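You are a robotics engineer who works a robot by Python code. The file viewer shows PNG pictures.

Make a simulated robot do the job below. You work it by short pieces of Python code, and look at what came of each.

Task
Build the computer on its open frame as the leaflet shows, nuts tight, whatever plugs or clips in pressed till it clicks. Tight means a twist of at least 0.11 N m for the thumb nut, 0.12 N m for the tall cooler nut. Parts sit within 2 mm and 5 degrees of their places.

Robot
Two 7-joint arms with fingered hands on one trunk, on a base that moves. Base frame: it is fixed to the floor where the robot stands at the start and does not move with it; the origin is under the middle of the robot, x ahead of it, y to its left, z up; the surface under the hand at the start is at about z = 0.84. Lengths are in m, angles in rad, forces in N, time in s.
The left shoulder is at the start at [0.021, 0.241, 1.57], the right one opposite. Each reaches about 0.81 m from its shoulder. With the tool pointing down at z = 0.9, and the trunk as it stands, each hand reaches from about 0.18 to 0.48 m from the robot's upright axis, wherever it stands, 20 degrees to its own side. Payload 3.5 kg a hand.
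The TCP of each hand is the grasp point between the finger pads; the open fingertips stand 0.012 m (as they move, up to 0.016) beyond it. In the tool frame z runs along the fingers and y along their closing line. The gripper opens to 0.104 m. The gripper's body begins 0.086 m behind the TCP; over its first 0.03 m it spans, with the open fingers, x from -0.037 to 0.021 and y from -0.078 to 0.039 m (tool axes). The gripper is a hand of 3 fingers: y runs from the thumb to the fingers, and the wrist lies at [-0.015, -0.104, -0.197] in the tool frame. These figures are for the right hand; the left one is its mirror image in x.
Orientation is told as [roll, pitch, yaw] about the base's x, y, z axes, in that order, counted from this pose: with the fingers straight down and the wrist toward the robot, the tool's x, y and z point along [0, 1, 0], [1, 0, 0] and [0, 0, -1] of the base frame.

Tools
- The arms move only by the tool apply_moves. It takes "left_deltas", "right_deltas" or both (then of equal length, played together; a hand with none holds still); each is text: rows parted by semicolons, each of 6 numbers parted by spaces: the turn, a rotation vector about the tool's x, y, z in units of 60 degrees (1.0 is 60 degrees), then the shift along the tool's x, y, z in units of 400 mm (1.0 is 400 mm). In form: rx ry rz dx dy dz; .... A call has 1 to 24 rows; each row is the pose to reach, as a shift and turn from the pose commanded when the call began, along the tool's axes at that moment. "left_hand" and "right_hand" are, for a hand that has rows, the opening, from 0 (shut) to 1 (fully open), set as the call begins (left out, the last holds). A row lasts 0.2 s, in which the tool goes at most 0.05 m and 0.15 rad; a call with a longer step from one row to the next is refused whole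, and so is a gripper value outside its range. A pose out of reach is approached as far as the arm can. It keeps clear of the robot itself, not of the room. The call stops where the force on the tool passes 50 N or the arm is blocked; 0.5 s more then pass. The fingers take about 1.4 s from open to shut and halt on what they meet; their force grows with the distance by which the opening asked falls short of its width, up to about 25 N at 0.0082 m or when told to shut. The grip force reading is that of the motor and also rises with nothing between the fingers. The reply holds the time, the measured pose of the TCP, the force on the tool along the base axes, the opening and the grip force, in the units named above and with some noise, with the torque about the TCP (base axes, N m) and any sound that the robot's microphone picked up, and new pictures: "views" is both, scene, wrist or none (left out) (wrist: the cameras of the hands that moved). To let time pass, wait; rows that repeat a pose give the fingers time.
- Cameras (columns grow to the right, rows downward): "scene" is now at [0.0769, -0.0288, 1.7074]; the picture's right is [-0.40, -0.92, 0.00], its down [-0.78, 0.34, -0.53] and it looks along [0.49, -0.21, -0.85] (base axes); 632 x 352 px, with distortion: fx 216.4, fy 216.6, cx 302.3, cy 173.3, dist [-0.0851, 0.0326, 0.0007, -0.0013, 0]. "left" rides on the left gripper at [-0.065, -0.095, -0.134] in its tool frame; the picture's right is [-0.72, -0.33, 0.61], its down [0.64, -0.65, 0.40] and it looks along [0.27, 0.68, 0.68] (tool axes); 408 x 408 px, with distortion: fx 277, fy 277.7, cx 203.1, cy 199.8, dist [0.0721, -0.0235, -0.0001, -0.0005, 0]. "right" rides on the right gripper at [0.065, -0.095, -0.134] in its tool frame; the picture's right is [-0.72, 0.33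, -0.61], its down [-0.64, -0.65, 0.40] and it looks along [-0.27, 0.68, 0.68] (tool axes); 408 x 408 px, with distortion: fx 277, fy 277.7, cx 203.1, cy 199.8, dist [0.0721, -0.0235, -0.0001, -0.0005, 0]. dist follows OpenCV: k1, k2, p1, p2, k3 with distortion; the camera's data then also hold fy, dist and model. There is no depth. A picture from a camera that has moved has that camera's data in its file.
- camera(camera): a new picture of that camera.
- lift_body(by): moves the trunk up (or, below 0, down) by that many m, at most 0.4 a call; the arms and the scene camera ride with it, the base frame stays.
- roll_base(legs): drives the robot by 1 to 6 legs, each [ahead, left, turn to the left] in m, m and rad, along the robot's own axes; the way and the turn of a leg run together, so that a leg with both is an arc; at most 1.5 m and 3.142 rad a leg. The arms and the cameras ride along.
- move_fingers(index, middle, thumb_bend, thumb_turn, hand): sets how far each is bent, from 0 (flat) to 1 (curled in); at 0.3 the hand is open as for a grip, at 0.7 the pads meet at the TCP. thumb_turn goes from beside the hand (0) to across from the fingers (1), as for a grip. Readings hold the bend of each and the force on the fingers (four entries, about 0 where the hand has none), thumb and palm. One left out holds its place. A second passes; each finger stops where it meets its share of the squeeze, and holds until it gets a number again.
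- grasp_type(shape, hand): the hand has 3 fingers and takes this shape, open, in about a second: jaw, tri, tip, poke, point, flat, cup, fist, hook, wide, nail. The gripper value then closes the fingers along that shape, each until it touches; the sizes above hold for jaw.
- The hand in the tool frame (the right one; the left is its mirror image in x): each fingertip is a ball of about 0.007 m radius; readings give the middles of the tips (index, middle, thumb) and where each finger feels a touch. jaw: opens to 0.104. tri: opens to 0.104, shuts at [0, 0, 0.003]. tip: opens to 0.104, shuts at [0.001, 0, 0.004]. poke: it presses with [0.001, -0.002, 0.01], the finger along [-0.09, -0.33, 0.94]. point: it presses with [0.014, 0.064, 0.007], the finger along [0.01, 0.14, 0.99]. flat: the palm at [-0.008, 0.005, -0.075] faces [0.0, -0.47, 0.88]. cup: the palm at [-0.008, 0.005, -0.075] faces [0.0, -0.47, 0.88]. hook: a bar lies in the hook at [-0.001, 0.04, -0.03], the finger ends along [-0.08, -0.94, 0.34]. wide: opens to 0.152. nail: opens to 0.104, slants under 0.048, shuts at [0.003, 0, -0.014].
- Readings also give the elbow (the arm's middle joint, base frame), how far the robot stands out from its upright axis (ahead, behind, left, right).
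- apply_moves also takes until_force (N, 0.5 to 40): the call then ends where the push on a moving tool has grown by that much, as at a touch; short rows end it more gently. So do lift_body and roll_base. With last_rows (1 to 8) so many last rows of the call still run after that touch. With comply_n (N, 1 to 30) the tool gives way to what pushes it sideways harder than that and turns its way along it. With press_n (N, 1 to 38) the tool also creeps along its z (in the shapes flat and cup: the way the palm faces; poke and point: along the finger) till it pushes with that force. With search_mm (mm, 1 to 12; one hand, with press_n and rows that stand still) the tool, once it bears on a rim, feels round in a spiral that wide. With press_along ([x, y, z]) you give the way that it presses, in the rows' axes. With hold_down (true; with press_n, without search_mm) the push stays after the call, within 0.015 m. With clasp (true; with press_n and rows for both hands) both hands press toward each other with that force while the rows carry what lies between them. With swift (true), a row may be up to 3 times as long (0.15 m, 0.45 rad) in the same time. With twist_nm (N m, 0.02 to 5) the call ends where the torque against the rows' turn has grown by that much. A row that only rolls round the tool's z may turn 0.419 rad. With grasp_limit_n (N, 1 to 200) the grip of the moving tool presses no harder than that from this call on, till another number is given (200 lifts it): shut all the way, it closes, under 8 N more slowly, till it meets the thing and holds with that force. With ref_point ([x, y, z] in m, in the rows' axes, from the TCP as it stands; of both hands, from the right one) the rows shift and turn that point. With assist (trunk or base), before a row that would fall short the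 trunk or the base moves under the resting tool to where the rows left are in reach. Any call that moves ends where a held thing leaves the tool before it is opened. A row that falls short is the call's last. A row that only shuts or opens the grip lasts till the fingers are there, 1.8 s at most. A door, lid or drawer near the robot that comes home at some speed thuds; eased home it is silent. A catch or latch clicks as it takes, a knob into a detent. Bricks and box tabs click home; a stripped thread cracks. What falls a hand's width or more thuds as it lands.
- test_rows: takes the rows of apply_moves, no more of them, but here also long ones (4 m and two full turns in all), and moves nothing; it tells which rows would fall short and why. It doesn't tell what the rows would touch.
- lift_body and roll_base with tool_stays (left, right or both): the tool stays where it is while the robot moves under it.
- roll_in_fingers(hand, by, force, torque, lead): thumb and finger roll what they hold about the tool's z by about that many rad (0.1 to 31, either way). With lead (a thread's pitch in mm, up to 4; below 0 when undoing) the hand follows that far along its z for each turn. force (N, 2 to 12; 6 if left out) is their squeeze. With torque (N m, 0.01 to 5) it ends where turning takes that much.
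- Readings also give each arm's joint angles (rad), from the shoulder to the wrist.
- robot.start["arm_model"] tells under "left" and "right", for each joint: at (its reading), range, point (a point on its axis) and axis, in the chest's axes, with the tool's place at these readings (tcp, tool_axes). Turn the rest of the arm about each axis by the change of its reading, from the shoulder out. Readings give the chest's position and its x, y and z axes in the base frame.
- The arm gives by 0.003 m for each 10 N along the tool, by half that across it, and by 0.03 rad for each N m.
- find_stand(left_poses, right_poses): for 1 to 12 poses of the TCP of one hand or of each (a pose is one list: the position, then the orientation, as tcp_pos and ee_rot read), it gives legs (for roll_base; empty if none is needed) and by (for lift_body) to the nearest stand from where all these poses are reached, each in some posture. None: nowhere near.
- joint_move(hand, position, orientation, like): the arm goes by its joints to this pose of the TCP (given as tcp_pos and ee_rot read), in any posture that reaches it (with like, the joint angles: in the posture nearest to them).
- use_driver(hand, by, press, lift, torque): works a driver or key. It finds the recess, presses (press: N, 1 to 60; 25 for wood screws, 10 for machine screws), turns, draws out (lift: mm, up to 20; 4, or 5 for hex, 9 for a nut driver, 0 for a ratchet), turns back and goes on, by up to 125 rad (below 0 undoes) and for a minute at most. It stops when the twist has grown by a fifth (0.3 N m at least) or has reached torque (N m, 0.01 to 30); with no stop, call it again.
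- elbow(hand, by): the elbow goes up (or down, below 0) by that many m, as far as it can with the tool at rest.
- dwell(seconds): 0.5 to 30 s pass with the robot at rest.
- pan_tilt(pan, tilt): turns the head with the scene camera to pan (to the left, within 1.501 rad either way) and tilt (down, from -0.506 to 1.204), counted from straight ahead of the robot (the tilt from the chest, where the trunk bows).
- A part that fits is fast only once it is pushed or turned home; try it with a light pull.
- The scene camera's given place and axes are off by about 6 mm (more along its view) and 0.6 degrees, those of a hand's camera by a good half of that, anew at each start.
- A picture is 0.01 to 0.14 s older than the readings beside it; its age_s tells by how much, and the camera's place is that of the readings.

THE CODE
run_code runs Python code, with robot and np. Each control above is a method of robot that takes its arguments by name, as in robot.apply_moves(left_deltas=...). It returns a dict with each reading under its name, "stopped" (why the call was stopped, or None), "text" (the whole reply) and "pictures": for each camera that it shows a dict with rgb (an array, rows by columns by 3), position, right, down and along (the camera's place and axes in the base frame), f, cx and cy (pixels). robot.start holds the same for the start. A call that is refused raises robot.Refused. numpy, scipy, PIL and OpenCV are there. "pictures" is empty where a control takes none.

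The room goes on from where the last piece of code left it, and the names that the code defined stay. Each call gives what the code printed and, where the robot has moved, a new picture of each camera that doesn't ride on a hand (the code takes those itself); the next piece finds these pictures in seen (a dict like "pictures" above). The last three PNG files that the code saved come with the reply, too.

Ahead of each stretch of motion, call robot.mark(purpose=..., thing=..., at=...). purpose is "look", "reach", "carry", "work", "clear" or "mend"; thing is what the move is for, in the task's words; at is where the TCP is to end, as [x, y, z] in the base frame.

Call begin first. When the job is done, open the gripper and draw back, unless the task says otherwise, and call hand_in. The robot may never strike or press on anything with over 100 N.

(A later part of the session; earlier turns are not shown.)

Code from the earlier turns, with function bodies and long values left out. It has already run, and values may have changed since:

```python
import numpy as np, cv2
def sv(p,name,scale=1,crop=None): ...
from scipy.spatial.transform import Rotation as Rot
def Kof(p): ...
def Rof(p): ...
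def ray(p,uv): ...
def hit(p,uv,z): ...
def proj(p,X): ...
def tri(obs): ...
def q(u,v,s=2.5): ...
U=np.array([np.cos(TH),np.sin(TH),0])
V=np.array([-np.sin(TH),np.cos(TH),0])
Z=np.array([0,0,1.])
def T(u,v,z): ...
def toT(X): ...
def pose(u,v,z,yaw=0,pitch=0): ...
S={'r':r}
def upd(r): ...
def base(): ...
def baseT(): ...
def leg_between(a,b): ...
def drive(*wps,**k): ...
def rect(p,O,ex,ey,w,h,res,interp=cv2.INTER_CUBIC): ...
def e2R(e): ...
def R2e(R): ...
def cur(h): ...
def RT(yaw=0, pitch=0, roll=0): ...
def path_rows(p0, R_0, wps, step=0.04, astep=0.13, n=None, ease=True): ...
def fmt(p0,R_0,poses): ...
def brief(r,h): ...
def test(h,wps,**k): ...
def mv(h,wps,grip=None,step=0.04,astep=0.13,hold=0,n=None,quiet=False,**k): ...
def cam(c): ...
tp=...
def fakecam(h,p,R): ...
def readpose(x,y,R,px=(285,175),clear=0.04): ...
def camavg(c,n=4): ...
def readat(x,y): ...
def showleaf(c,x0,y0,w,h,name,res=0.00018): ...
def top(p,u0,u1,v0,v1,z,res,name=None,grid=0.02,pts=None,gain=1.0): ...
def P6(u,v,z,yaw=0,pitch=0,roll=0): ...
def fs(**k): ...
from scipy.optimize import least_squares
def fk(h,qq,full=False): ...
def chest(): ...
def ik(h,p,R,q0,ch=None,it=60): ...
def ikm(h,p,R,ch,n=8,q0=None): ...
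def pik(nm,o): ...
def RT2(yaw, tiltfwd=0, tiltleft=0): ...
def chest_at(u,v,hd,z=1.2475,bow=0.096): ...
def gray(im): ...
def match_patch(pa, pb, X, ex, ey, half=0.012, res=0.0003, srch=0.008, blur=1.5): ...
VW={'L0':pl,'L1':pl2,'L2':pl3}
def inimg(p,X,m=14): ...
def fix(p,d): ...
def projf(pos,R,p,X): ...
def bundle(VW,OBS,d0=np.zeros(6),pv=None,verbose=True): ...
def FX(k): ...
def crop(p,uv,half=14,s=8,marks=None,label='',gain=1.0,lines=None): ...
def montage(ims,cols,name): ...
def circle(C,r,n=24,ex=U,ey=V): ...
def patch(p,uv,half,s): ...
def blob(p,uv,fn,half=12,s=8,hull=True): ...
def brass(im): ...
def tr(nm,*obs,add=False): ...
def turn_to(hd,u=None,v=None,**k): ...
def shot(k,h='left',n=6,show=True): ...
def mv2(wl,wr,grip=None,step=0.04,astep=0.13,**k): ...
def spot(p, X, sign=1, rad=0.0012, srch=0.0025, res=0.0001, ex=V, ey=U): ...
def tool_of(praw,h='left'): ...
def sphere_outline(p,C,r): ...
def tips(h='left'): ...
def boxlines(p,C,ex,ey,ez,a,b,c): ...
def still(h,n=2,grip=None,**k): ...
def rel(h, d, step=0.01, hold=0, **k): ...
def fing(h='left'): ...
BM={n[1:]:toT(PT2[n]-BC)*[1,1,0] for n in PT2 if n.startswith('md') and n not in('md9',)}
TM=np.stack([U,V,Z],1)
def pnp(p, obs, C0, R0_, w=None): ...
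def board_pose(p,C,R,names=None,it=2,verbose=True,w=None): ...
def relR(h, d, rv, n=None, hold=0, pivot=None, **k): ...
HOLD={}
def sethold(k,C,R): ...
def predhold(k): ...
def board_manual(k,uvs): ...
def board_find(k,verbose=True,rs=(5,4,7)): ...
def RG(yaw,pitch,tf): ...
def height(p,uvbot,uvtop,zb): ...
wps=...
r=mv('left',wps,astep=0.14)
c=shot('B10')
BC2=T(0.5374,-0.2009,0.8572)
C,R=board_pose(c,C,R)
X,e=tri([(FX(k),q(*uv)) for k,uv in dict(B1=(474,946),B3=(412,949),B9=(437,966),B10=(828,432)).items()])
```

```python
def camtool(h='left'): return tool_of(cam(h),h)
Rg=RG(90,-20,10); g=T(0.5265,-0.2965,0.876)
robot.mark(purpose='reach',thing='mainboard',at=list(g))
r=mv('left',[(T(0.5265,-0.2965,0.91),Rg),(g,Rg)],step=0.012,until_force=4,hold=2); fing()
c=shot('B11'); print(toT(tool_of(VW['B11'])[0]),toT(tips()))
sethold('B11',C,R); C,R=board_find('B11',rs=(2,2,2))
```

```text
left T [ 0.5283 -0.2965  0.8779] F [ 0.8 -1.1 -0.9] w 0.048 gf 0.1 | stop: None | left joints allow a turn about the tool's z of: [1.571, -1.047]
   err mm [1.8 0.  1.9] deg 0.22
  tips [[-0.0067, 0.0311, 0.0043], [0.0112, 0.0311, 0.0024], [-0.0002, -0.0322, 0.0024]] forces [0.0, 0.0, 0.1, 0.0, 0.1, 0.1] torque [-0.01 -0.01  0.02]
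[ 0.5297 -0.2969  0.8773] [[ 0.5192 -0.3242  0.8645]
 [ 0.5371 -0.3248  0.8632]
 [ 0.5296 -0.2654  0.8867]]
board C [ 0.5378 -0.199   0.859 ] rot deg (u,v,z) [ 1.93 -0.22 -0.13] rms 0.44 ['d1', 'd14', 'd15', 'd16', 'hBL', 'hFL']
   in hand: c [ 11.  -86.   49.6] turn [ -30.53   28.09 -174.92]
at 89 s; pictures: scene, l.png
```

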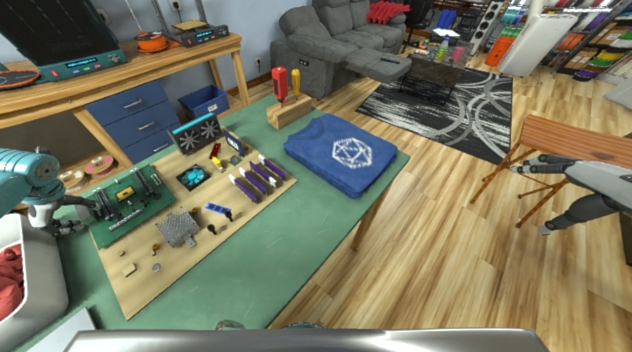

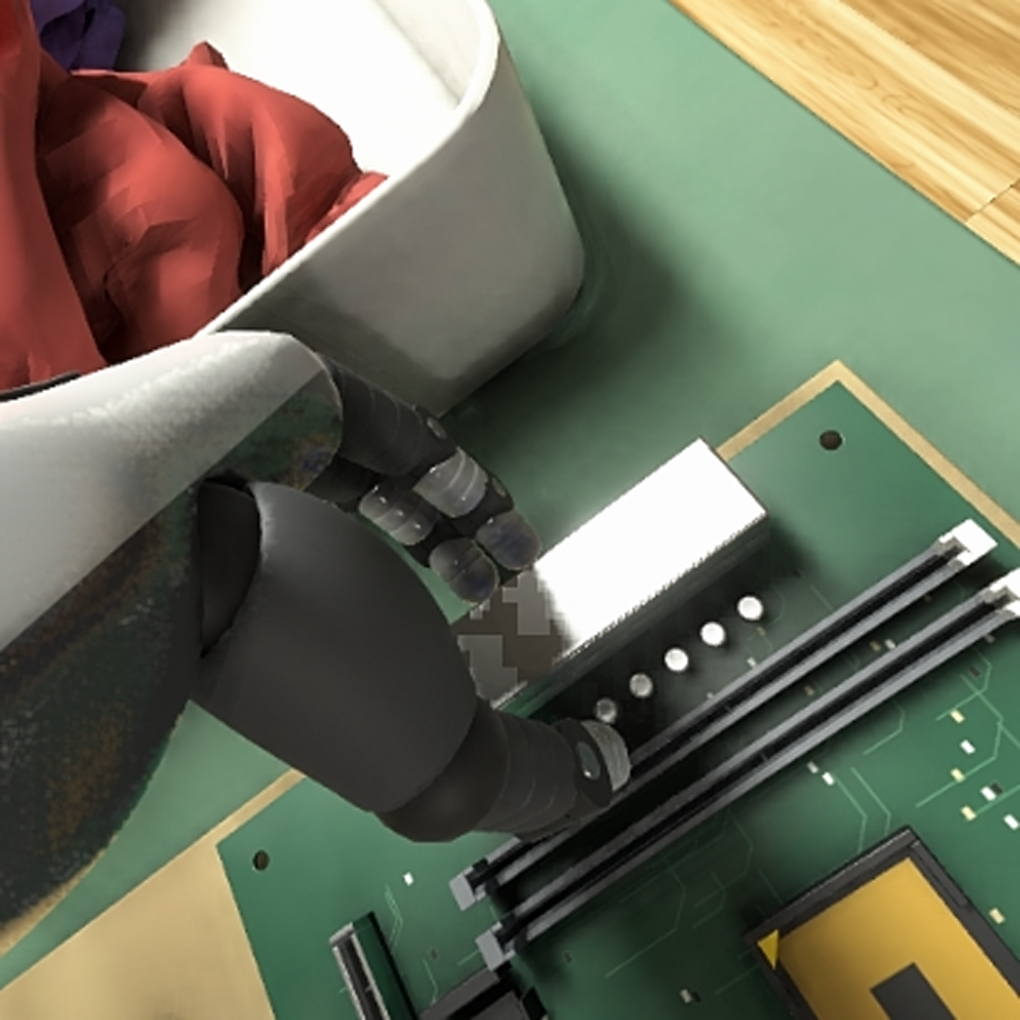

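```python
def hole_uv(p,X,R): 
    Y,cc=spot(p,X,-1,0.0022,ex=R[:,1],ey=R[:,0]); return proj(p,Y)
def level_pose(p,obs,C0,yaw0=0):
    m=np.array([o[0] for o in obs]);uv=np.array([o[1] for o in obs]);Rc=Rof(p)
    Rz=lambda a:Rot.from_rotvec(a*Z).as_matrix()@TM
    s=least_squares(lambda x:(projf(p['position'],Rc,p,C0+x[:3]+m@Rz(x[3]).T)-uv).ravel(),[0,0,0,yaw0],x_scale=0.001,loss='soft_l1',f_scale=0.3)
    return C0+s.x[:3],Rz(s.x[3]),np.sqrt((s.fun**2).mean())
c=FX('B11')
C,R,e=level_pose(c,[(BM[n],hole_uv(c,hit(c,q(*uv),0.8575),TM)) for n,uv in dict(hFL=(261,860),hBL=(830,440)).items()],BC2); print(toT(C),np.degrees(Rot.from_matrix(TM.T@R).as_rotvec()))
BMold=dict(BM); BM={n:BM[n] for n in BM if n[0]=='h'}
for i,uv in enumerate([(408,879),(828,778),(957,716),(967,747),(957,775),(968,813),(988,793),(996,916),(687,996),(752,662),(812,691),(890,646)]):
    Y,cc=spot(c,hit(c,q(*uv),C[2]),rad=0.0009,srch=0.001)
    if Y is not None and cc>10: BM['d%d'%(100+i)]=R.T@(Y-C)
for i,uv in enumerate([(749,607),(713,633),(677,659),(641,685)]): print(toT(hit(c,q(*uv),C[2]+0.01)-C))
print({k:v.round(4).tolist() for k,v in BM.items()})
sethold('B11',C,R); HB0=HOLD['R'].copy()
robot.mark(purpose='carry',thing='mainboard',at=list(T(0.527,-0.2965,0.89)))
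r=rel('left',(-0.0025,0,-0.001))
r=still('left',1,grip=0.0); fing()
r=rel('left',(0,0,0.014),step=0.005,hold=3); fing(); print(r.get('left_mean force'))
c=shot('B12'); C,R=board_find('B12',rs=(6,4,5))
```

```text
[ 0.5381 -0.1992  0.8556] [ 0.      0.     -0.2464]
[-0.0552 -0.0746  0.01  ]
[-0.0447 -0.0745  0.01  ]
[-0.0339 -0.0744  0.01  ]
[-0.0231 -0.0744  0.01  ]
{'hBL': [-0.098, -0.098, 0.0], 'hFL': [0.098, -0.098, 0.0], 'hFR': [0.098, 0.098, 0.0], 'hBR': [-0.07, 0.098, 0.0], 'd100': [0.0594, -0.0705, 0.0], 'd101': [-0.0448, -0.0361, 0.0], 'd102': [-0.0753, -0.0327, 0.0], 'd103': [-0.0726, -0.027, 0.0], 'd104': [-0.0671, -0.0238, 0.0], 'd105': [-0.0636, -0.0172, 0.0], 'd109': [-0.0475, -0.0652, 0.0]}
left T [ 0.525  -0.2952  0.8767] F [-0.7 -0.2  0.2] w 0.048 gf 0.1 | stop: None | left joints allow a turn about the tool's z of: [1.571, -1.047]
left T [ 0.5255 -0.2955  0.8758] F [ 0.9  1.5 -0.7] w 0.0252 gf 25.0 | stop: None | left joints allow a turn about the tool's z of: [1.571, -1.047]
  tips [[-0.0059, 0.0197, 0.0035], [0.0104, 0.0214, 0.003], [0.0001, -0.0164, 0.0019]] forces [9.2, 4.7, 0.0, 0.0, 15.4, 0.0] torque [-0.14 -0.01  0.03]
left T [ 0.5259 -0.2967  0.8903] F [ 0.1  0.  -6.2] w 0.0227 gf 25.6 | stop: None | left joints allow a turn about the tool's z of: [1.571, -1.047]
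  tips [[-0.0044, 0.0201, 0.0026], [0.0104, 0.0214, 0.003], [0.0001, -0.0147, 0.0023]] forces [13.9, 9.3, 0.1, 0.1, 23.2, 0.0] torque [-0.31  0.04 -0.01]
[0.24, 0.14, -5.26]
board C [ 0.5363 -0.2017  0.8811] rot deg (u,v,z) [15.01 -5.64 -0.4 ] rms 0.48 ['d100', 'd101', 'd102', 'd103', 'd104', 'd105', 'd109']
   in hand: c [ 11.9 -86.8  39.1] turn [15.38 -5.87 -0.05]
at 93 s; pictures: scene, l.png
```

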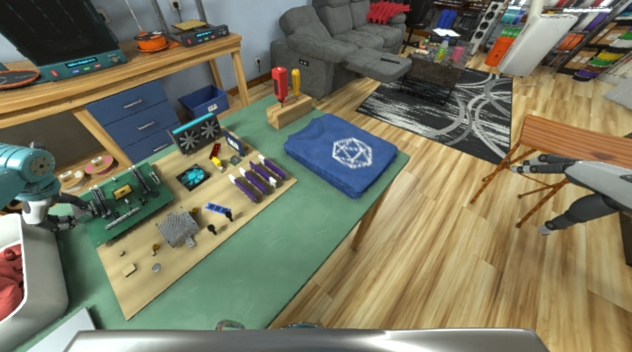

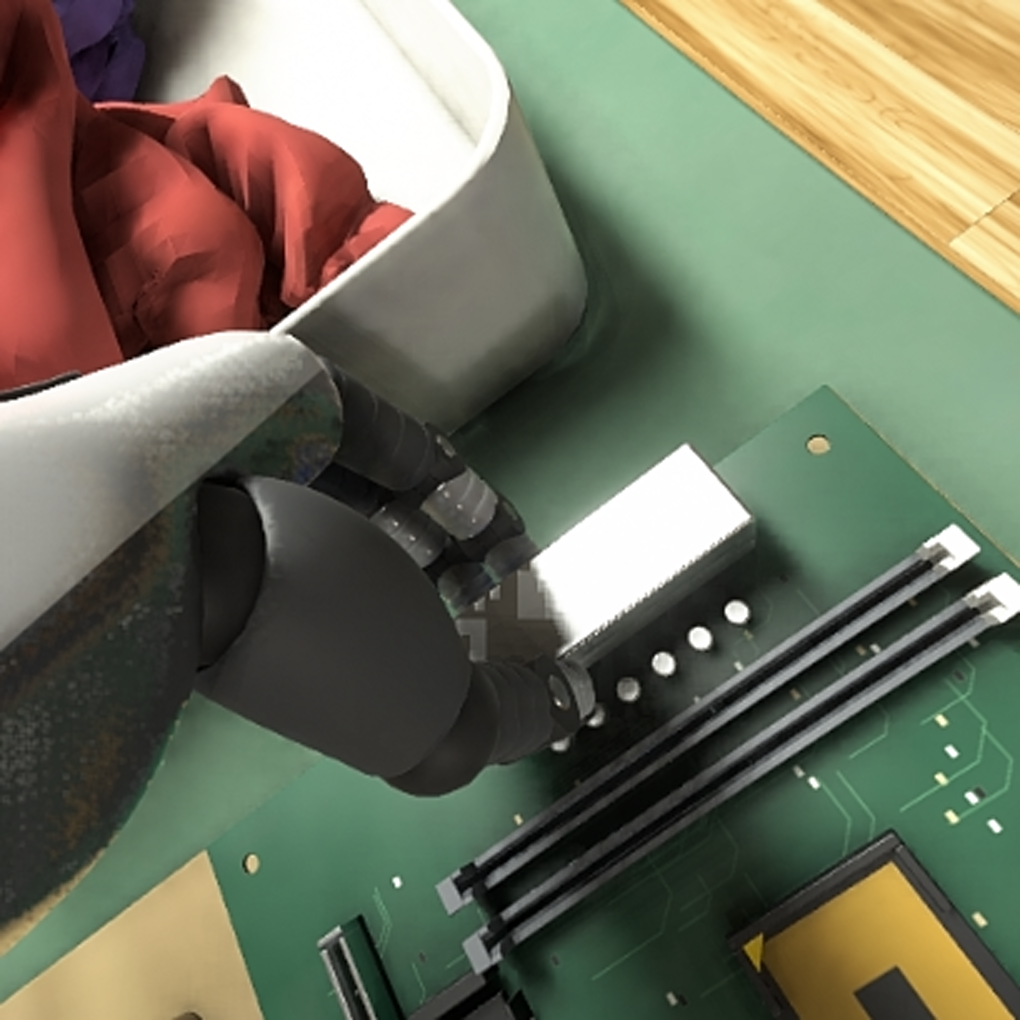

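```python
c=FX('B11'); C11,R11,e=level_pose(c,[(BM[n],hole_uv(c,hit(c,q(*uv),0.8575),TM)) for n,uv in dict(hFL=(261,860),hBL=(830,440)).items()],BC2)
FE=[((408,879),0),((828,778),0),((957,716),0),((967,747),0),((957,775),0),((968,813),0),((990,793),0),((996,916),0),((687,996),0),((752,662),0),((749,607),.01),((713,633),.01),((677,659),.01),((641,685),.01),((766,512),.03),((965,540),.012),((462,888),.012),((490,945),.012),((345,935),.011),((911,832),.003),((770,948),.003),((848,825),0)]
TRK=dict(ref='B11',uv=np.array([q(*f[0]) for f in FE],np.float32)); TRK['m']=np.array([R11.T@(hit(c,uv,C11[2]+f[1])-C11) for uv,f in zip(TRK['uv'],FE)])
def normg(im):
    g=gray(im); g=np.log(g+20); D=cv2.GaussianBlur(g,(0,0),0.7)-cv2.GaussianBlur(g,(0,0),6); return np.clip(128+D*110,0,255).astype(np.uint8)
def hole_any(p,X,R):
    best=(None,0)
    for sg in (-1,1):
        Y,cc=spot(p,X,sg,0.002,srch=0.0015,ex=R[:,1],ey=R[:,0])
        if Y is not None and cc>best[1]: best=(Y,cc)
    return best
def track(k,verbose=True,holes=True):
    p=FX(k); C0,R0_=predhold(k); a=normg(VW[TRK['ref']]['rgb']); b=normg(VW[k]['rgb'])
    g0=proj(p,C0+TRK['m']@R0_.T).astype(np.float32)
    uv,st,er=cv2.calcOpticalFlowPyrLK(a,b,TRK['uv'].reshape(-1,1,2),g0.reshape(-1,1,2).copy(),winSize=(13,13),maxLevel=2,flags=cv2.OPTFLOW_USE_INITIAL_FLOW,criteria=(3,50,0.001))
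    uv=uv.reshape(-1,2); ok=st.ravel()>0
    C,R,e=pnp(p,list(zip(TRK['m'][ok],uv[ok])),C0,R0_)
    ok&=np.linalg.norm(proj(p,C+TRK['m']@R.T)-uv,axis=1)<1.0
    obs=list(zip(TRK['m'][ok],uv[ok]))
    if holes:
        for n in ('hFL','hBL'):
            Y,cc=hole_any(p,C+R@BM[n],R)
            if Y is not None and cc>10: obs+=[(BM[n],proj(p,Y))]*2
    C,R,e=pnp(p,obs,C,R); sethold(k,C,R)
    if verbose: print('C',toT(C),'rot',np.degrees(Rot.from_matrix(TM.T@R).as_rotvec()).round(2),'n',ok.sum(),len(obs),'rms %.2f'%e,'| in hand',(HOLD['c']*1e3).round(1),np.degrees(Rot.from_matrix(HB0.T@HOLD['R']).as_rotvec()).round(2))
    return C,R
sethold('B11',C11,R11); HB0=HOLD['R'].copy(); track('B11'); C,R=track('B12')
r=upd(robot.dwell(seconds=1.0)); print(r['left_mean force']); fing()
c=shot('B13',show=False); C,R=track('B13')
```

```text
C [ 0.5381 -0.1992  0.8557] rot [ 0.06 -0.11 -0.25] n 22 26 rms 0.04 | in hand [ 11.8 -84.7  52.6] [ 0.06 -0.11 -0.01]
C [ 0.5371 -0.2001  0.8678] rot [-0.55  0.41 -0.36] n 21 25 rms 0.21 | in hand [ 15.  -83.9  51.9] [-0.2   0.14 -0.03]
[0.05, 0.1, -5.17]
  tips [[-0.0044, 0.0201, 0.0026], [0.0104, 0.0214, 0.003], [0.0001, -0.0147, 0.0023]] forces [13.9, 9.3, 0.0, 0.0, 23.1, 0.0] torque [-0.34 -0.01  0.02]
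C [ 0.5369 -0.2001  0.868 ] rot [-0.46  0.38 -0.31] n 21 25 rms 0.22 | in hand [ 14.9 -83.9  51.9] [-0.12  0.09  0.02]
at 94 s; pictures: scene
```

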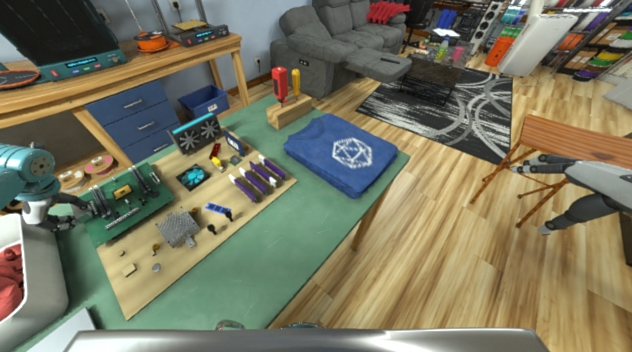

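```python
FC=T(0.8965,-0.5257,0.86); FY=np.radians(3.47)
def Rzb(a): return Rot.from_rotvec(a*Z).as_matrix()@TM
def tool_for(C,R): Rt=R@HOLD['R'].T; return C-Rt@HOLD['c'],Rt
wps=[tool_for(T(0.545,-0.20,0.945),Rzb(0)),tool_for(T(0.80,-0.23,0.95),Rzb(0)),tool_for(T(0.885,-0.33,0.94),Rzb(FY/2)),tool_for(FC*[1,1,0]+0.915*Z,Rzb(FY))]
print([toT(w[0]).round(3) for w in wps])
test('left',wps+[tool_for(FC,Rzb(FY))],step=0.035)
b=baseT(); qq=np.array(S['r']['left_joint angles'])
for hd in (-47,-20,0):
    pik(hd,ik('left',*tool_for(FC,Rzb(FY)),qq,chest_at(b[0],b[1],hd)))
```

```text
[array([ 0.534, -0.297,  0.967]), array([ 0.789, -0.327,  0.972]), array([ 0.877, -0.427,  0.962]), array([ 0.891, -0.623,  0.937])]
test left 21 left hand would fall short: row 10, 11, 12, 13, 14, 15, 16, 17, 18, 19, 20, 21 (row 10: joint 4, 6 at its end (1 is at the shoulder); short by 0.031 m and 0.0 rad; another posture of the arm reaches the last pose; with assist the robot looks for a place from which the rows are in reach)
left fingertips at the last pose, as now bent (base frame): [[0.622, -0.898, 0.872], [0.637, -0.903, 0.869], [0.637, -0.869, 0.884]]
-47 err 0.000 marg 0.33 j1 [-0.7  -0.07  1.54  2.1   0.62 -1.61  1.23] elb [ 1.19 -0.47  1.03]
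-20 err 0.000 marg 0.25 j5 [-0.55  0.42  0.88  2.22  0.49 -1.76  1.58] elb [ 1.21 -0.57  1.02]
0 err 0.000 marg 0.43 j3 [ 0.01  1.37 -0.32  2.08  0.85 -1.38  2.31] elb [ 1.18 -0.72  1.17]
at 94 s; pictures: scene
```

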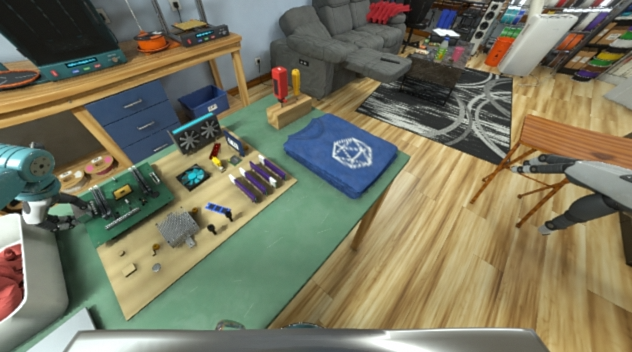

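```python
robot.mark(purpose='carry',thing='mainboard',at=list(tool_for(FC,Rzb(FY))[0]))
w1=[tool_for(T(0.545,-0.20,0.94),Rzb(0)),tool_for(T(0.73,-0.215,0.95),Rzb(0))]
r=mv('left',w1,step=0.025); fing()
r=turn_to(10,tool_stays='left'); brief(r,'left'); fing(); print(r['left_joint angles'])
c=shot('B14'); C,R=track('B14')
wps=[tool_for(T(0.86,-0.28,0.945),Rzb(0)),tool_for(T(0.893,-0.40,0.93),Rzb(FY/2)),tool_for(FC*[1,1,0]+0.905*Z,Rzb(FY))]
test('left',wps+[tool_for(FC,Rzb(FY))],step=0.03)
```

```text
left T [ 0.538  -0.2954  0.9628] F [ 0.3  0.9 -0.4] w 0.0036 gf 0.0 | stop: stopped in row 5 (left hand): the held thing left the tool; the commanded pose is now the measured one | left joints allow a turn about the tool's z of: [0.349, -1.222] / stopped in row 5 (left hand): the held thing left the tool; the commanded pose is now the measured one
   err mm [-180.9   16.4   -8.7] deg 0.56
  tips [[-0.0064, 0.013, 0.0041], [0.0108, 0.0122, 0.0043], [0.0002, -0.0081, 0.0034]] forces [0.0, 0.1, 0.0, 0.0, 0.1, 0.0] torque [0.   0.02 0.  ]
legs [[0.0, 0.0, 0.994]] stopped None baseT [ 1.2578 -0.1786  2.813 ]
left T [ 0.5386 -0.2968  0.9645] F [-0.5  0.3 -0.4] w 0.0 gf 25.6 | stop: None | cut short: leg 1
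  tips [[-0.0072, 0.005, 0.0037], [0.0099, 0.0019, 0.0033], [0.0016, 0.0021, 0.0013]] forces [0.0, 0.0, 0.1, 0.1, 0.1, 0.0] torque [-0.02 -0.02 -0.01]
[1.267, 0.367, -0.735, 0.798, 0.49, -1.733, 2.08]
C [ 0.5521 -0.1957  0.9233] rot [-10.72  -4.56  -1.88] n 1 1 rms 0.00 | in hand [ 21.6 -80.   71.3] [-11.46  -4.49  -2.31]
test left 21 left hand would fall short: row 11, 12, 13, 14, 15, 16, 17 (row 11: joint 4 at its end (1 is at the shoulder); short by 0.017 m and 0.017 rad; another posture of the arm reaches the last pose; with assist the robot looks for a place from which the rows are in reach)
left fingertips at the last pose, as now bent (base frame): [[0.624, -0.896, 0.877], [0.641, -0.897, 0.875], [0.633, -0.896, 0.879]]
at 99 s; pictures: scene, l.png
```

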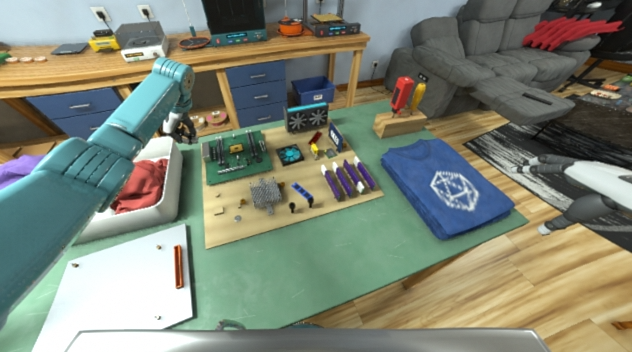

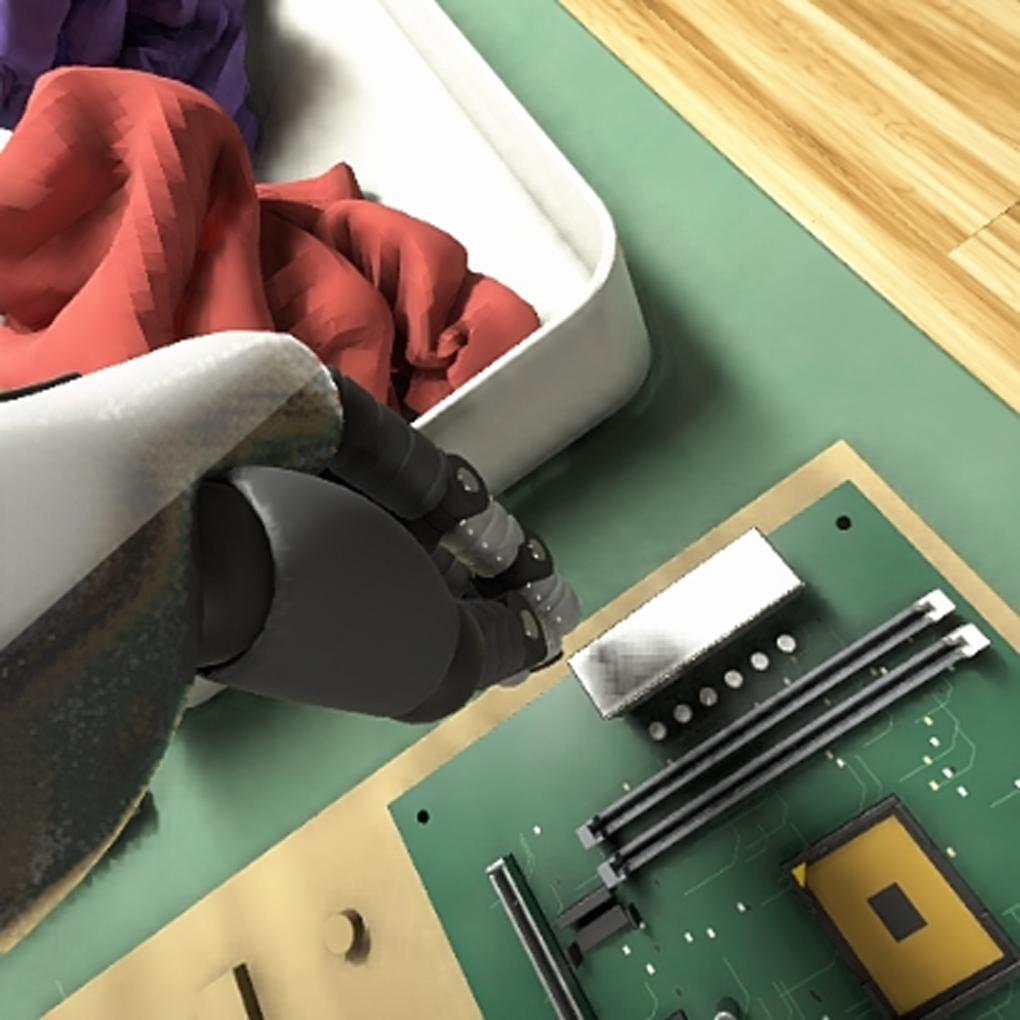

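```python
c=FX('B14')
C,R,e=level_pose(c,[(BM[n],hole_uv(c,hit(c,q(*uv),0.8575),TM)) for n,uv in dict(hFL=(423,817),hBL=(843,523)).items()],BC2); print(toT(C),np.degrees(Rot.from_matrix(TM.T@R).as_rotvec()))
def P6R(p,R): return list(p)+list(R2e(R))
for tf in (10,25,40):
    for yl,yr in ((-90,90),(90,90)):
        print(tf,yl,yr,end=' ');fs(left_poses=[P6R(T(0.527,-0.29,0.878),RG(yl,0,tf))],right_poses=[P6R(T(0.53,-0.095,0.868),RG(yr,0,tf))])
for pt in (0,15):
    print('along u',pt,end=' ');fs(left_poses=[P6R(T(0.507,-0.29,0.875),RG(0,pt,0))],right_poses=[P6R(T(0.53,-0.095,0.868),RG(0,pt,0))])
c=FX('B12'); sethold('B11',C11,R11); C12,R12=track('B12'); p_,R_=tool_of(VW['B12'])
tp=np.array([[-0.0044,0.0201,0.0026],[0.0104,0.0214,0.003],[0.0001,-0.0147,0.0023]])@R_.T+p_
print((tp-C12)@R12)
crop(c,(215,255),55,8,gain=1.8,lines=[sphere_outline(c,t,0.007) for t in tp]+boxlines(c,C12+R12@[-0.03,-0.099,0.015],*R12.T,0.08,0.022,0.03)).save('a.png')
```

```text
Traceback (most recent call last):
  File "code61", line 3, in <module>
    C,R,e=level_pose(c,[(BM[n],hole_uv(c,hit(c,q(*uv),0.8575),TM)) for n,uv in dict(hFL=(423,817),hBL=(843,523)).items()],BC2); print(toT(C),np.degrees(Rot.from_matrix(TM.T@R).as_rotvec()))
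                               ~~~~~~~^^^^^^^^^^^^^^^^^^^^^^^^^^^
  File "code57", line 3, in hole_uv
    Y,cc=spot(p,X,-1,0.0022,ex=R[:,1],ey=R[:,0]); return proj(p,Y)
                                                         ~~~~^^^^^
  File "code3", line 16, in proj
    X=np.array(X,float).reshape(-1,3); c=(X-p['position'])@Rof(p)
ValueError: cannot reshape array of size 1 into shape (3)
at 99 s; pictures: none, as the robot has not moved
```

```python
def darkblob(p,uv,half=8,frac=0.5):
    def fn(im):
        g=im.sum(2); n=g.shape[0]; bg=np.median(g); lo=g[n//2-16:n//2+16,n//2-16:n//2+16].min(); return g<bg-frac*(bg-lo)
    return blob(p,uv,fn,half)[0]
c=FX('B14')
C14,R14,e=level_pose(c,[(BM[n],darkblob(c,q(*uv))) for n,uv in dict(hFL=(423,817),hBL=(843,523)).items()],BC2); print(toT(C14),np.degrees(Rot.from_matrix(TM.T@R14).as_rotvec()))
def P6R(p,R): return list(p)+list(R2e(R))
for tf in (10,25,40):
    for yl,yr in ((-90,90),(90,90)):
        print(tf,yl,yr,end=' ');fs(left_poses=[P6R(T(0.527,-0.29,0.878),RG(yl,0,tf))],right_poses=[P6R(T(0.53,-0.095,0.868),RG(yr,0,tf))])
for pt in (0,15):
    print('along u',pt,end=' ');fs(left_poses=[P6R(T(0.507,-0.29,0.875),RG(0,pt,0))],right_poses=[P6R(T(0.53,-0.095,0.868),RG(0,pt,0))])
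c=FX('B12'); sethold('B11',C11,R11); C12,R12=track('B12'); p_,R_=tool_of(VW['B12'])
tp=np.array([[-0.0044,0.0201,0.0026],[0.0104,0.0214,0.003],[0.0001,-0.0147,0.0023]])@R_.T+p_
print((tp-C12)@R12)
crop(c,(215,255),55,8,gain=1.8,lines=[sphere_outline(c,t,0.007) for t in tp]+boxlines(c,C12+R12@[-0.03,-0.099,0.015],*R12.T,0.08,0.022,0.03)).save('a.png')
```

```text
[ 0.5393 -0.1907  0.8569] [ 0.      0.     -0.1468]
10 -90 90 [[0.9, 0.45, 0.0]] by 0.0 stand T [ 0.2607 -0.3141] head deg -19
10 90 90 [[0.975, 0.375, 0.0], [0.0, 0.0, 0.524]] by 0.0 stand T [ 0.2139 -0.2189] head deg 11
25 -90 90 [[0.9, 0.375, 0.0], [0.0, 0.0, 0.262]] by -0.1 stand T [ 0.2849 -0.2431] head deg -4
25 90 90 [[0.975, 0.375, 0.0], [0.0, 0.0, 0.524]] by 0.0 stand T [ 0.2139 -0.2189] head deg 11
40 -90 90 [] by -0.3 stand T [ 1.2578 -0.1786] head deg -19
40 90 90 [] by -0.3 stand T [ 1.2578 -0.1786] head deg -19
along u 0 [[0.9, 0.375, 0.0], [0.0, 0.0, 0.262]] by -0.1 stand T [ 0.2849 -0.2431] head deg -4
along u 15 [] by -0.3 stand T [ 1.2578 -0.1786] head deg -19
C [ 0.5371 -0.2001  0.8678] rot [-0.55  0.41 -0.36] n 21 25 rms 0.21 | in hand [ 15.  -83.9  51.9] [-0.2   0.14 -0.03]
[[-0.017  -0.1148  0.0128]
 [-0.0026 -0.1158  0.0095]
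 [-0.0106 -0.0823  0.0244]]
at 99 s; pictures: scene, a.png
```

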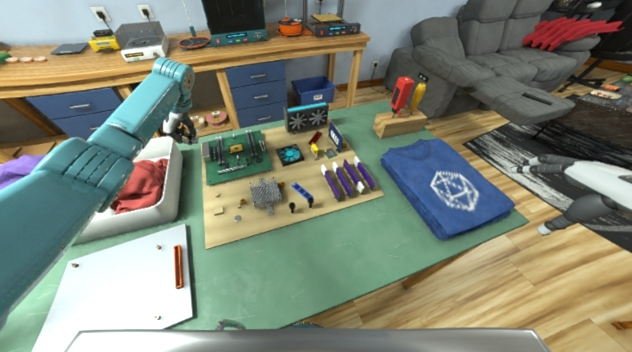

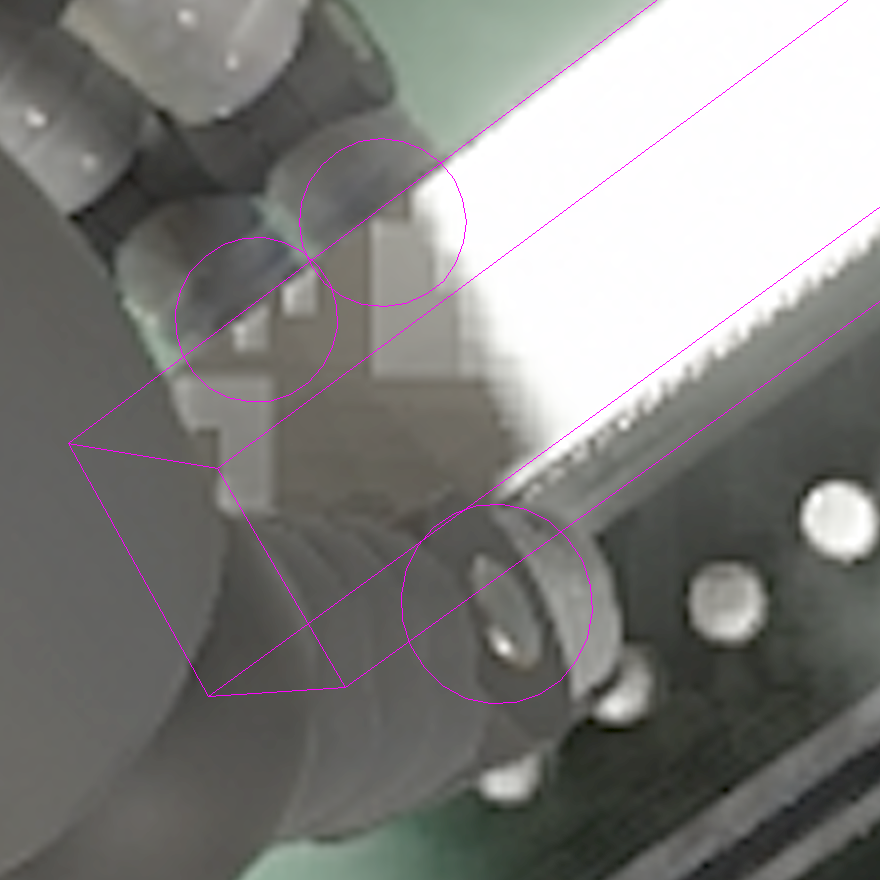

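```python
def relcam(p,C,R):
    # camera expressed in a thing's own frame
    o=dict(p); o['position']=R.T@(p['position']-C)
    for k in ('right','down','along'): o[k]=R.T@p[k]
    return o
def brightblob(p,uv,half=8,frac=0.5):
    def fn(im):
        g=im.sum(2); n=g.shape[0]; bg=np.median(g); hi=g[n//2-16:n//2+16,n//2-16:n//2+16].max(); return g>bg+frac*(hi-bg)
    return blob(p,uv,fn,half)[0]
c10=FX('B10'); C10,R10,e=level_pose(c10,[(BM[n],darkblob(c10,q(*uv))) for n,uv in dict(hFL=(347,845),hBL=(822,502)).items()],BC2)
RC={'B10':relcam(c10,C10,R10),'B11':relcam(FX('B11'),C11,R11),'B14':relcam(FX('B14'),C14,R14)}
for a in [((757,641),(749,607),(786,643)),((727,661),(713,633),(760,661)),((697,682),(677,659),(734,679))]:
    X,e=tri([(RC[k],brightblob(RC[k],q(*uv))) for k,uv in zip(('B10','B11','B14'),a)]); print(X,e)
print(tri([(RC[k],q(*uv)) for k,uv in zip(('B10','B11','B14'),((770,569),(766,512),(804,584)))]))
b=baseT(); qq=np.array(S['r']['left_joint angles'])
for hd in (-19,-28,-35):
    for tf in (10,18):
        pik((hd,tf),ik('left',T(0.529,-0.29,0.873),RG(90,-15,tf),qq,chest_at(b[0],b[1],hd)))
for hd in (10,20):
  for u,v,z in [(0.72,-0.31,0.97),(0.86,-0.38,0.97),(0.891,-0.623,0.88)]:
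    pik((hd,u,v),ik('left',T(u,v,z),RG(90,-15,15),qq,chest_at(b[0],b[1],hd)))
```

```text
[-0.055  -0.0749  0.0073] [array([ 0., -0.]), array([-0.2,  0.2]), array([ 0.1, -0.1])]
[-0.044  -0.0749  0.0071] [array([ 0., -0.]), array([-0.1,  0.2]), array([ 0.1, -0.1])]
[-0.033  -0.0749  0.0053] [array([-0.3, -0.2]), array([0.1, 0.3]), array([ 0.2, -0. ])]
(array([-0.0683, -0.0854,  0.038 ]), [array([0.5, 0.7]), array([ 0. , -0.5]), array([-0.5, -0.2])])
(-19, 10) err 0.006 marg 0.24 j3 [ 1.29  0.15 -0.7   0.28  0.28 -1.39  2.04] elb [ 0.85 -0.32  1.15]
(-19, 18) err 0.000 marg 0.51 j5 [ 1.06  0.23 -0.53  0.72  0.07 -1.5   2.13] elb [ 0.86 -0.36  1.1 ]
(-28, 10) err 0.000 marg 0.35 j5 [ 1.01  0.47 -0.53  0.84  0.27 -1.66  2.1 ] elb [ 0.83 -0.36  1.1 ]
(-28, 18) err 0.000 marg 0.36 j5 [ 0.83  0.42 -0.31  1.06  0.04 -1.65  2.11] elb [ 0.86 -0.37  1.06]
(-35, 10) err 0.000 marg 0.28 j5 [ 0.84  0.67 -0.46  1.07  0.38 -1.73  2.17] elb [ 0.82 -0.38  1.08]
(-35, 18) err 0.000 marg 0.30 j5 [ 0.67  0.58 -0.2   1.25  0.11 -1.71  2.14] elb [ 0.85 -0.38  1.05]
(10, 0.72, -0.31) err 0.000 marg 0.01 j5 [ 1.14  0.03 -1.03  1.36  0.43 -2.    2.34] elb [ 0.98 -0.46  1.11]
(10, 0.86, -0.38) err 0.000 marg 0.00 j5 [ 1.3   0.53 -1.43  2.12  0.93 -2.01  2.89] elb [ 1.01 -0.6   1.15]
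(10, 0.891, -0.623) err 0.000 marg 0.42 j5 [ 0.36  1.01 -0.53  2.02  0.54 -1.58  2.09] elb [ 1.22 -0.68  1.09]
(20, 0.72, -0.31) err 0.000 marg 0.17 j5 [ 1.25 -0.2  -1.16  1.08  0.5  -1.84  2.29] elb [ 1.   -0.44  1.14]
(20, 0.86, -0.38) err 0.000 marg 0.01 j5 [ 1.28  0.31 -1.4   1.94  0.84 -2.    2.72] elb [ 1.05 -0.58  1.14]
(20, 0.891, -0.623) err 0.000 marg 0.37 j5 [ 0.62  0.77 -0.72  1.86  0.47 -1.63  1.95] elb [ 1.23 -0.65  1.06]
at 99 s; pictures: none, as the robot has not moved
```

```python
class Stop(Exception): pass
def chk(r,allow_short=False):
    if r['stopped'] or (not allow_short and 'out of reach' in r['text']): raise Stop(str(r['stopped']))
    return r
def findboard_level(k,C,R):
    c=FX(k); obs=[(BM[n],darkblob(c,proj(c,C+R@BM[n]),9)) for n in ('hFL','hBL')]
    C,R,e=level_pose(c,obs,C); print(k,'board',toT(C),'yaw',np.degrees(Rot.from_matrix(TM.T@R).as_rotvec()[2]).round(2)); return C,R
Rg=RG(90,-16,16)
def gpos(C,R): return C+R@[-0.0105,-0.0835,0.016]-Rg@[0,-0.0155,0.0025]
g=gpos(C14,R14); print(toT(g))
test('left',[(g+0.04*Z,Rg),(g,Rg)],step=0.02)
robot.mark(purpose='mend',thing='mainboard',at=list(g))
r=chk(mv('left',[(g+0.04*Z,Rg)],grip=0.42,step=0.012,hold=1))
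c=shot('B15',show=False); C,R=findboard_level('B15',C14,R14)
g=gpos(C,R)
r=chk(mv('left',[(g+0.002*Z,Rg)],step=0.01,until_force=4,hold=2)); fing()
c=shot('B16'); C,R=findboard_level('B16',C,R); print((tips()-C)@R, toT(gpos(C,R)-cur('left')[0]))
```

```text
[ 0.5281 -0.2898  0.8711]
test left 5 every row is in reach
left fingertips at the last pose, as now bent (base frame): [[0.392, -0.45, 0.867], [0.409, -0.453, 0.864], [0.401, -0.451, 0.868]]
left T [ 0.5289 -0.2885  0.9098] F [-0.5 -0.8  0.6] w 0.042 gf 0.1 | stop: None | left joints allow a turn about the tool's z of: [1.92, -0.175]
   err mm [ 0.8  1.2 -1.3] deg 0.24
B15 board [ 0.5388 -0.1922  0.8553] yaw -0.04
left T [ 0.5284 -0.2911  0.8739] F [-0.1 -0.6  0.4] w 0.0422 gf 0.0 | stop: None | left joints allow a turn about the tool's z of: [1.92, 0.0]
   err mm [0.8 0.1 2.4] deg 0.33
  tips [[-0.0059, 0.0292, 0.0043], [0.0114, 0.0284, 0.0043], [-0.0002, -0.0293, 0.0033]] forces [0.0, 0.0, 0.0, 0.0, 0.0, 0.0] torque [-0.01 -0.01 -0.03]
B16 board [ 0.539  -0.1895  0.8567] yaw -0.09
[[-0.0194 -0.1286  0.0072]
 [-0.0027 -0.1278  0.0027]
 [-0.0092 -0.0726  0.0219]] [-0.0006  0.0026 -0.003 ]
at 103 s; pictures: scene, l.png
```

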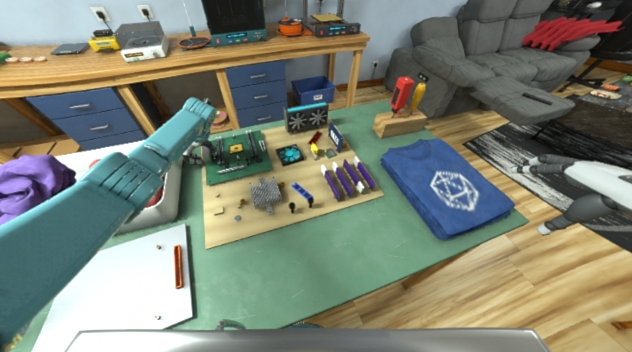

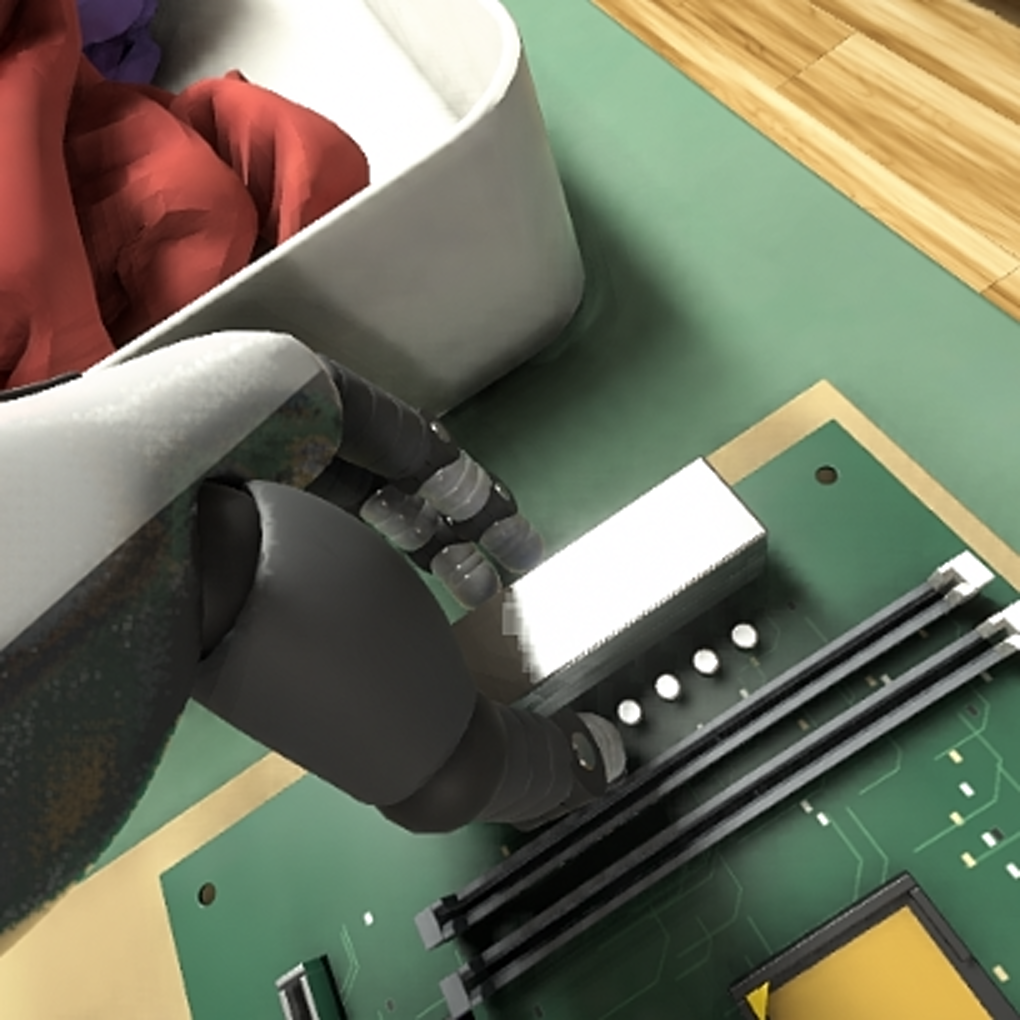

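```python
C16,R16=C,R
mods=list(TRK['m'])
for i in (10,11,12,13): mods[i]=np.array([-0.055+0.011*(i-10),-0.0749,0.0072])
mods=np.array(mods); uv=proj(c,C16+mods@R16.T); 
FE=[((368,918),0),((822,819),0),((955,757),0),((966,790),0),((957,819),0),((968,860),0),((991,838),0),((1001,973),0),((744,693),0),((744,635),.0072),((706,661),.0072),((668,686),.0072),((630,712),.0072),((766,532),.03),((962,573),.012),((432,928),.012),((456,995),.012),((295,978),.011),((908,875),.003),((760,1000),.003),((862,868),0),((885,681),0)]
def settrack(k,C,R,FE):
    c=FX(k); TRK.update(ref=k,uv=np.array([q(*f[0]) for f in FE],np.float32)); TRK['m']=np.array([R.T@(hit(c,uv,C[2]+f[1])-C) for uv,f in zip(TRK['uv'],FE)]); sethold(k,C,R)
settrack('B16',C16,R16,FE); HB0=HOLD['R'].copy()
def eased(h,wps,T_,**k):
    # smooth start and end over T_ seconds
    p0,R_0=cur(h); N=int(round(T_/0.2)); fine=[(p0,R_0)]+path_rows(p0,R_0,wps,n=400)
    t=np.arange(1,N+1)/N; s=t*t*(3-2*t); ps_=[fine[int(round(x*400))] for x in s]+[wps[-1]]*k.pop('hold',0)
    g_=k.pop('grip',None)
    while ps_:
        ch,ps_=ps_[:24],ps_[24:]; a={h+'_deltas':fmt(p0,R_0,ch)}
        if g_ is not None: a[h+'_hand']=g_
        r=upd(robot.apply_moves(**a,**k))
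        if r['stopped']: break
        p0,R_0=ch[-1]
    brief(r,h); print('   err mm',(toT(cur(h)[0]-wps[-1][0])*1000).round(1)); return r
robot.mark(purpose='carry',thing='mainboard',at=list(g+0.015*Z))
r=chk(rel('left',(-0.0008,0.002,-0.003),until_force=4))
r=chk(still('left',1,grip=0.0)); fing(); print(r.get('left_touch'))
p,R_=cur('left'); r=chk(eased('left',[(p+0.015*Z,R_)],1.0,hold=3)); fing(); print(r.get('left_touch'),r.get('left_mean force'))
c=shot('B17'); C,R=track('B17'); print((tips()-C)@R)
```

```text
left T [ 0.5272 -0.2901  0.8695] F [ 0.7 -0.9 -0.3] w 0.0422 gf 0.1 | stop: None | left joints allow a turn about the tool's z of: [1.92, 0.0]
left T [ 0.5264 -0.2907  0.8706] F [0.6 0.2 1. ] w 0.0224 gf 5.7 | stop: None | left joints allow a turn about the tool's z of: [1.92, 0.0]
  tips [[-0.0059, 0.017, 0.0034], [0.0115, 0.0181, 0.0037], [-0.0007, -0.0195, 0.003]] forces [3.8, 0.9, 0.1, 0.0, 5.4, 0.0] torque [0.03 0.   0.  ]
[[-0.006, 0.0115, 0.0063], [0.0111, 0.0122, 0.0058], [0.0025, -0.0187, 0.0074]]
left T [ 0.5259 -0.2896  0.8823] F [-0.   0.3 -4. ] w 0.0185 gf 22.7 | stop: None | left joints allow a turn about the tool's z of: [1.92, 0.0]
   err mm [-0.5  1.1 -3.3]
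  tips [[-0.0054, 0.0151, 0.0043], [0.0115, 0.0156, 0.0035], [0.0009, -0.0204, 0.0031]] forces [13.4, 6.5, 0.0, 0.0, 20.5, 0.1] torque [-0.24  0.01  0.03]
[[-0.0058, 0.0109, 0.0055], [0.0113, 0.0103, 0.0046], [0.0002, -0.0156, 0.001]] [0.12, -0.1, -4.22]
C [ 0.5429 -0.1904  0.8616] rot [-4.01 -0.36 -1.78] n 20 24 rms 0.34 | in hand [ 21.5 -92.1  42.4] [-3.46 -0.2  -1.74]
[[-0.0209 -0.1141  0.0065]
 [-0.0045 -0.114   0.0024]
 [-0.0129 -0.0806  0.0173]]
at 107 s; pictures: scene, l.png
```

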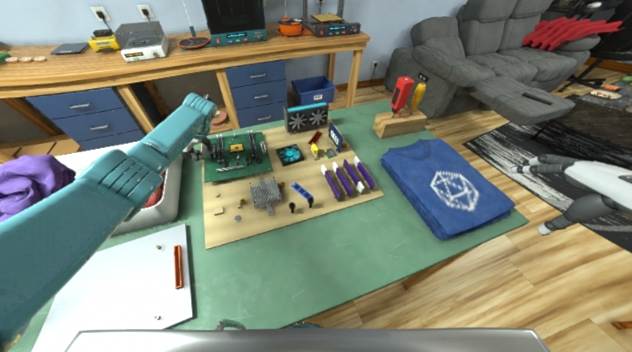

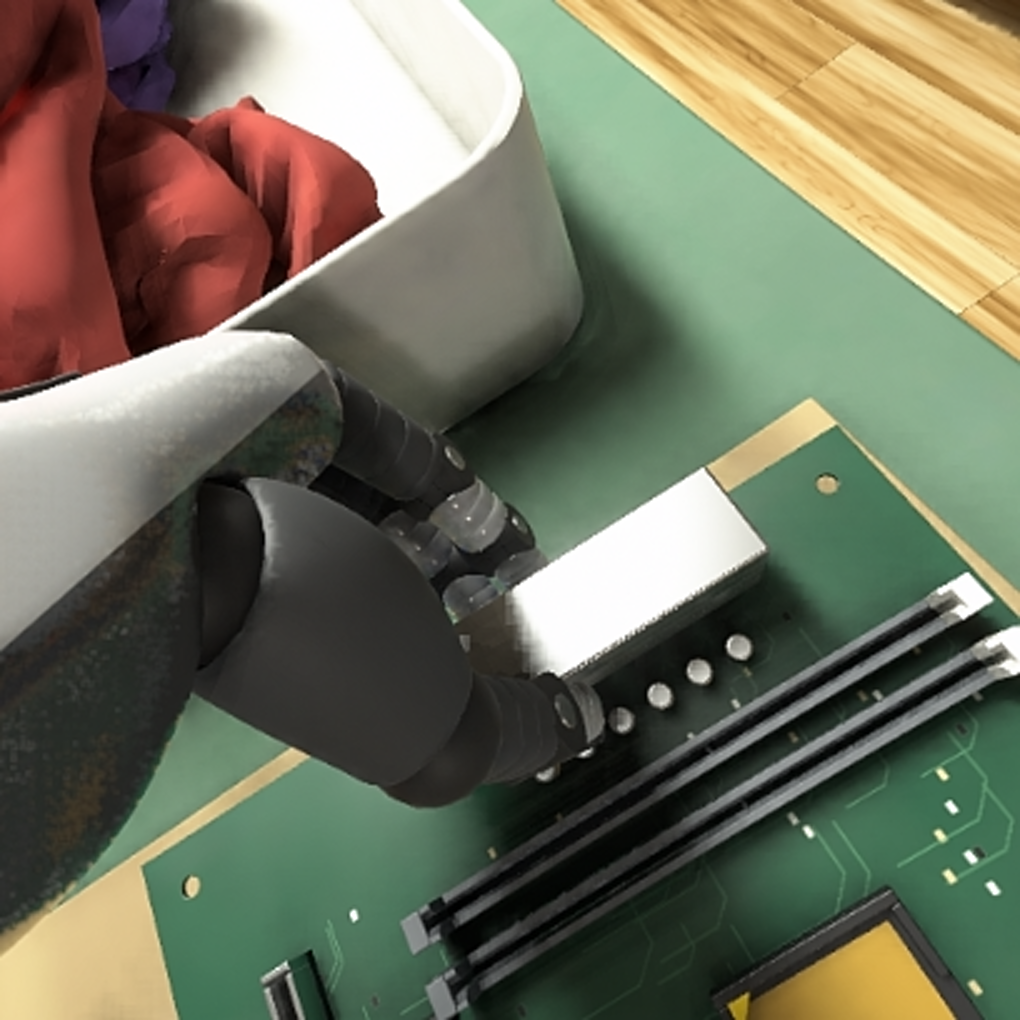

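```python
def turned(p,R,rv,pivot=None):
    Q=Rot.from_rotvec(T(*np.radians(rv))).as_matrix(); pv_=p if pivot is None else pivot; return pv_+Q@(p-pv_),Q@R
p,R_=cur('left'); r=chk(eased('left',[turned(p+0.006*Z,R_,(7,0,1))],1.4,hold=6)); fing(); print(r.get('left_touch'),r.get('left_mean force'))
c=shot('B18'); C,R=track('B18'); print((tips()-C)@R)
```

```text
left T [ 0.5256 -0.2916  0.8883] F [ 0.2  0.1 -5.6] w 0.0167 gf 25.3 | stop: None | left joints allow a turn about the tool's z of: [1.92, -0.175]
   err mm [-0.2 -2.   0. ]
  tips [[-0.0088, 0.0132, 0.0041], [0.0115, 0.0156, 0.0035], [-0.0013, -0.0195, 0.0028]] forces [18.2, 8.8, 0.0, 0.0, 26.7, 0.1] torque [-0.35 -0.01  0.  ]
[[-0.0087, 0.0096, 0.0048], [0.0107, 0.0119, 0.0052], [-0.0005, -0.0168, -0.0006]] [-0.12, 0.22, -5.46]
C [ 0.5421 -0.1891  0.8793] rot [ 2.08 -0.66 -2.66] n 21 25 rms 0.38 | in hand [ 23.5 -91.2  42.8] [-4.45 -0.73 -3.53]
[[-0.0215 -0.1145  0.0072]
 [-0.002  -0.1153  0.0012]
 [-0.0133 -0.0836  0.0174]]
at 110 s; pictures: scene, l.png
```

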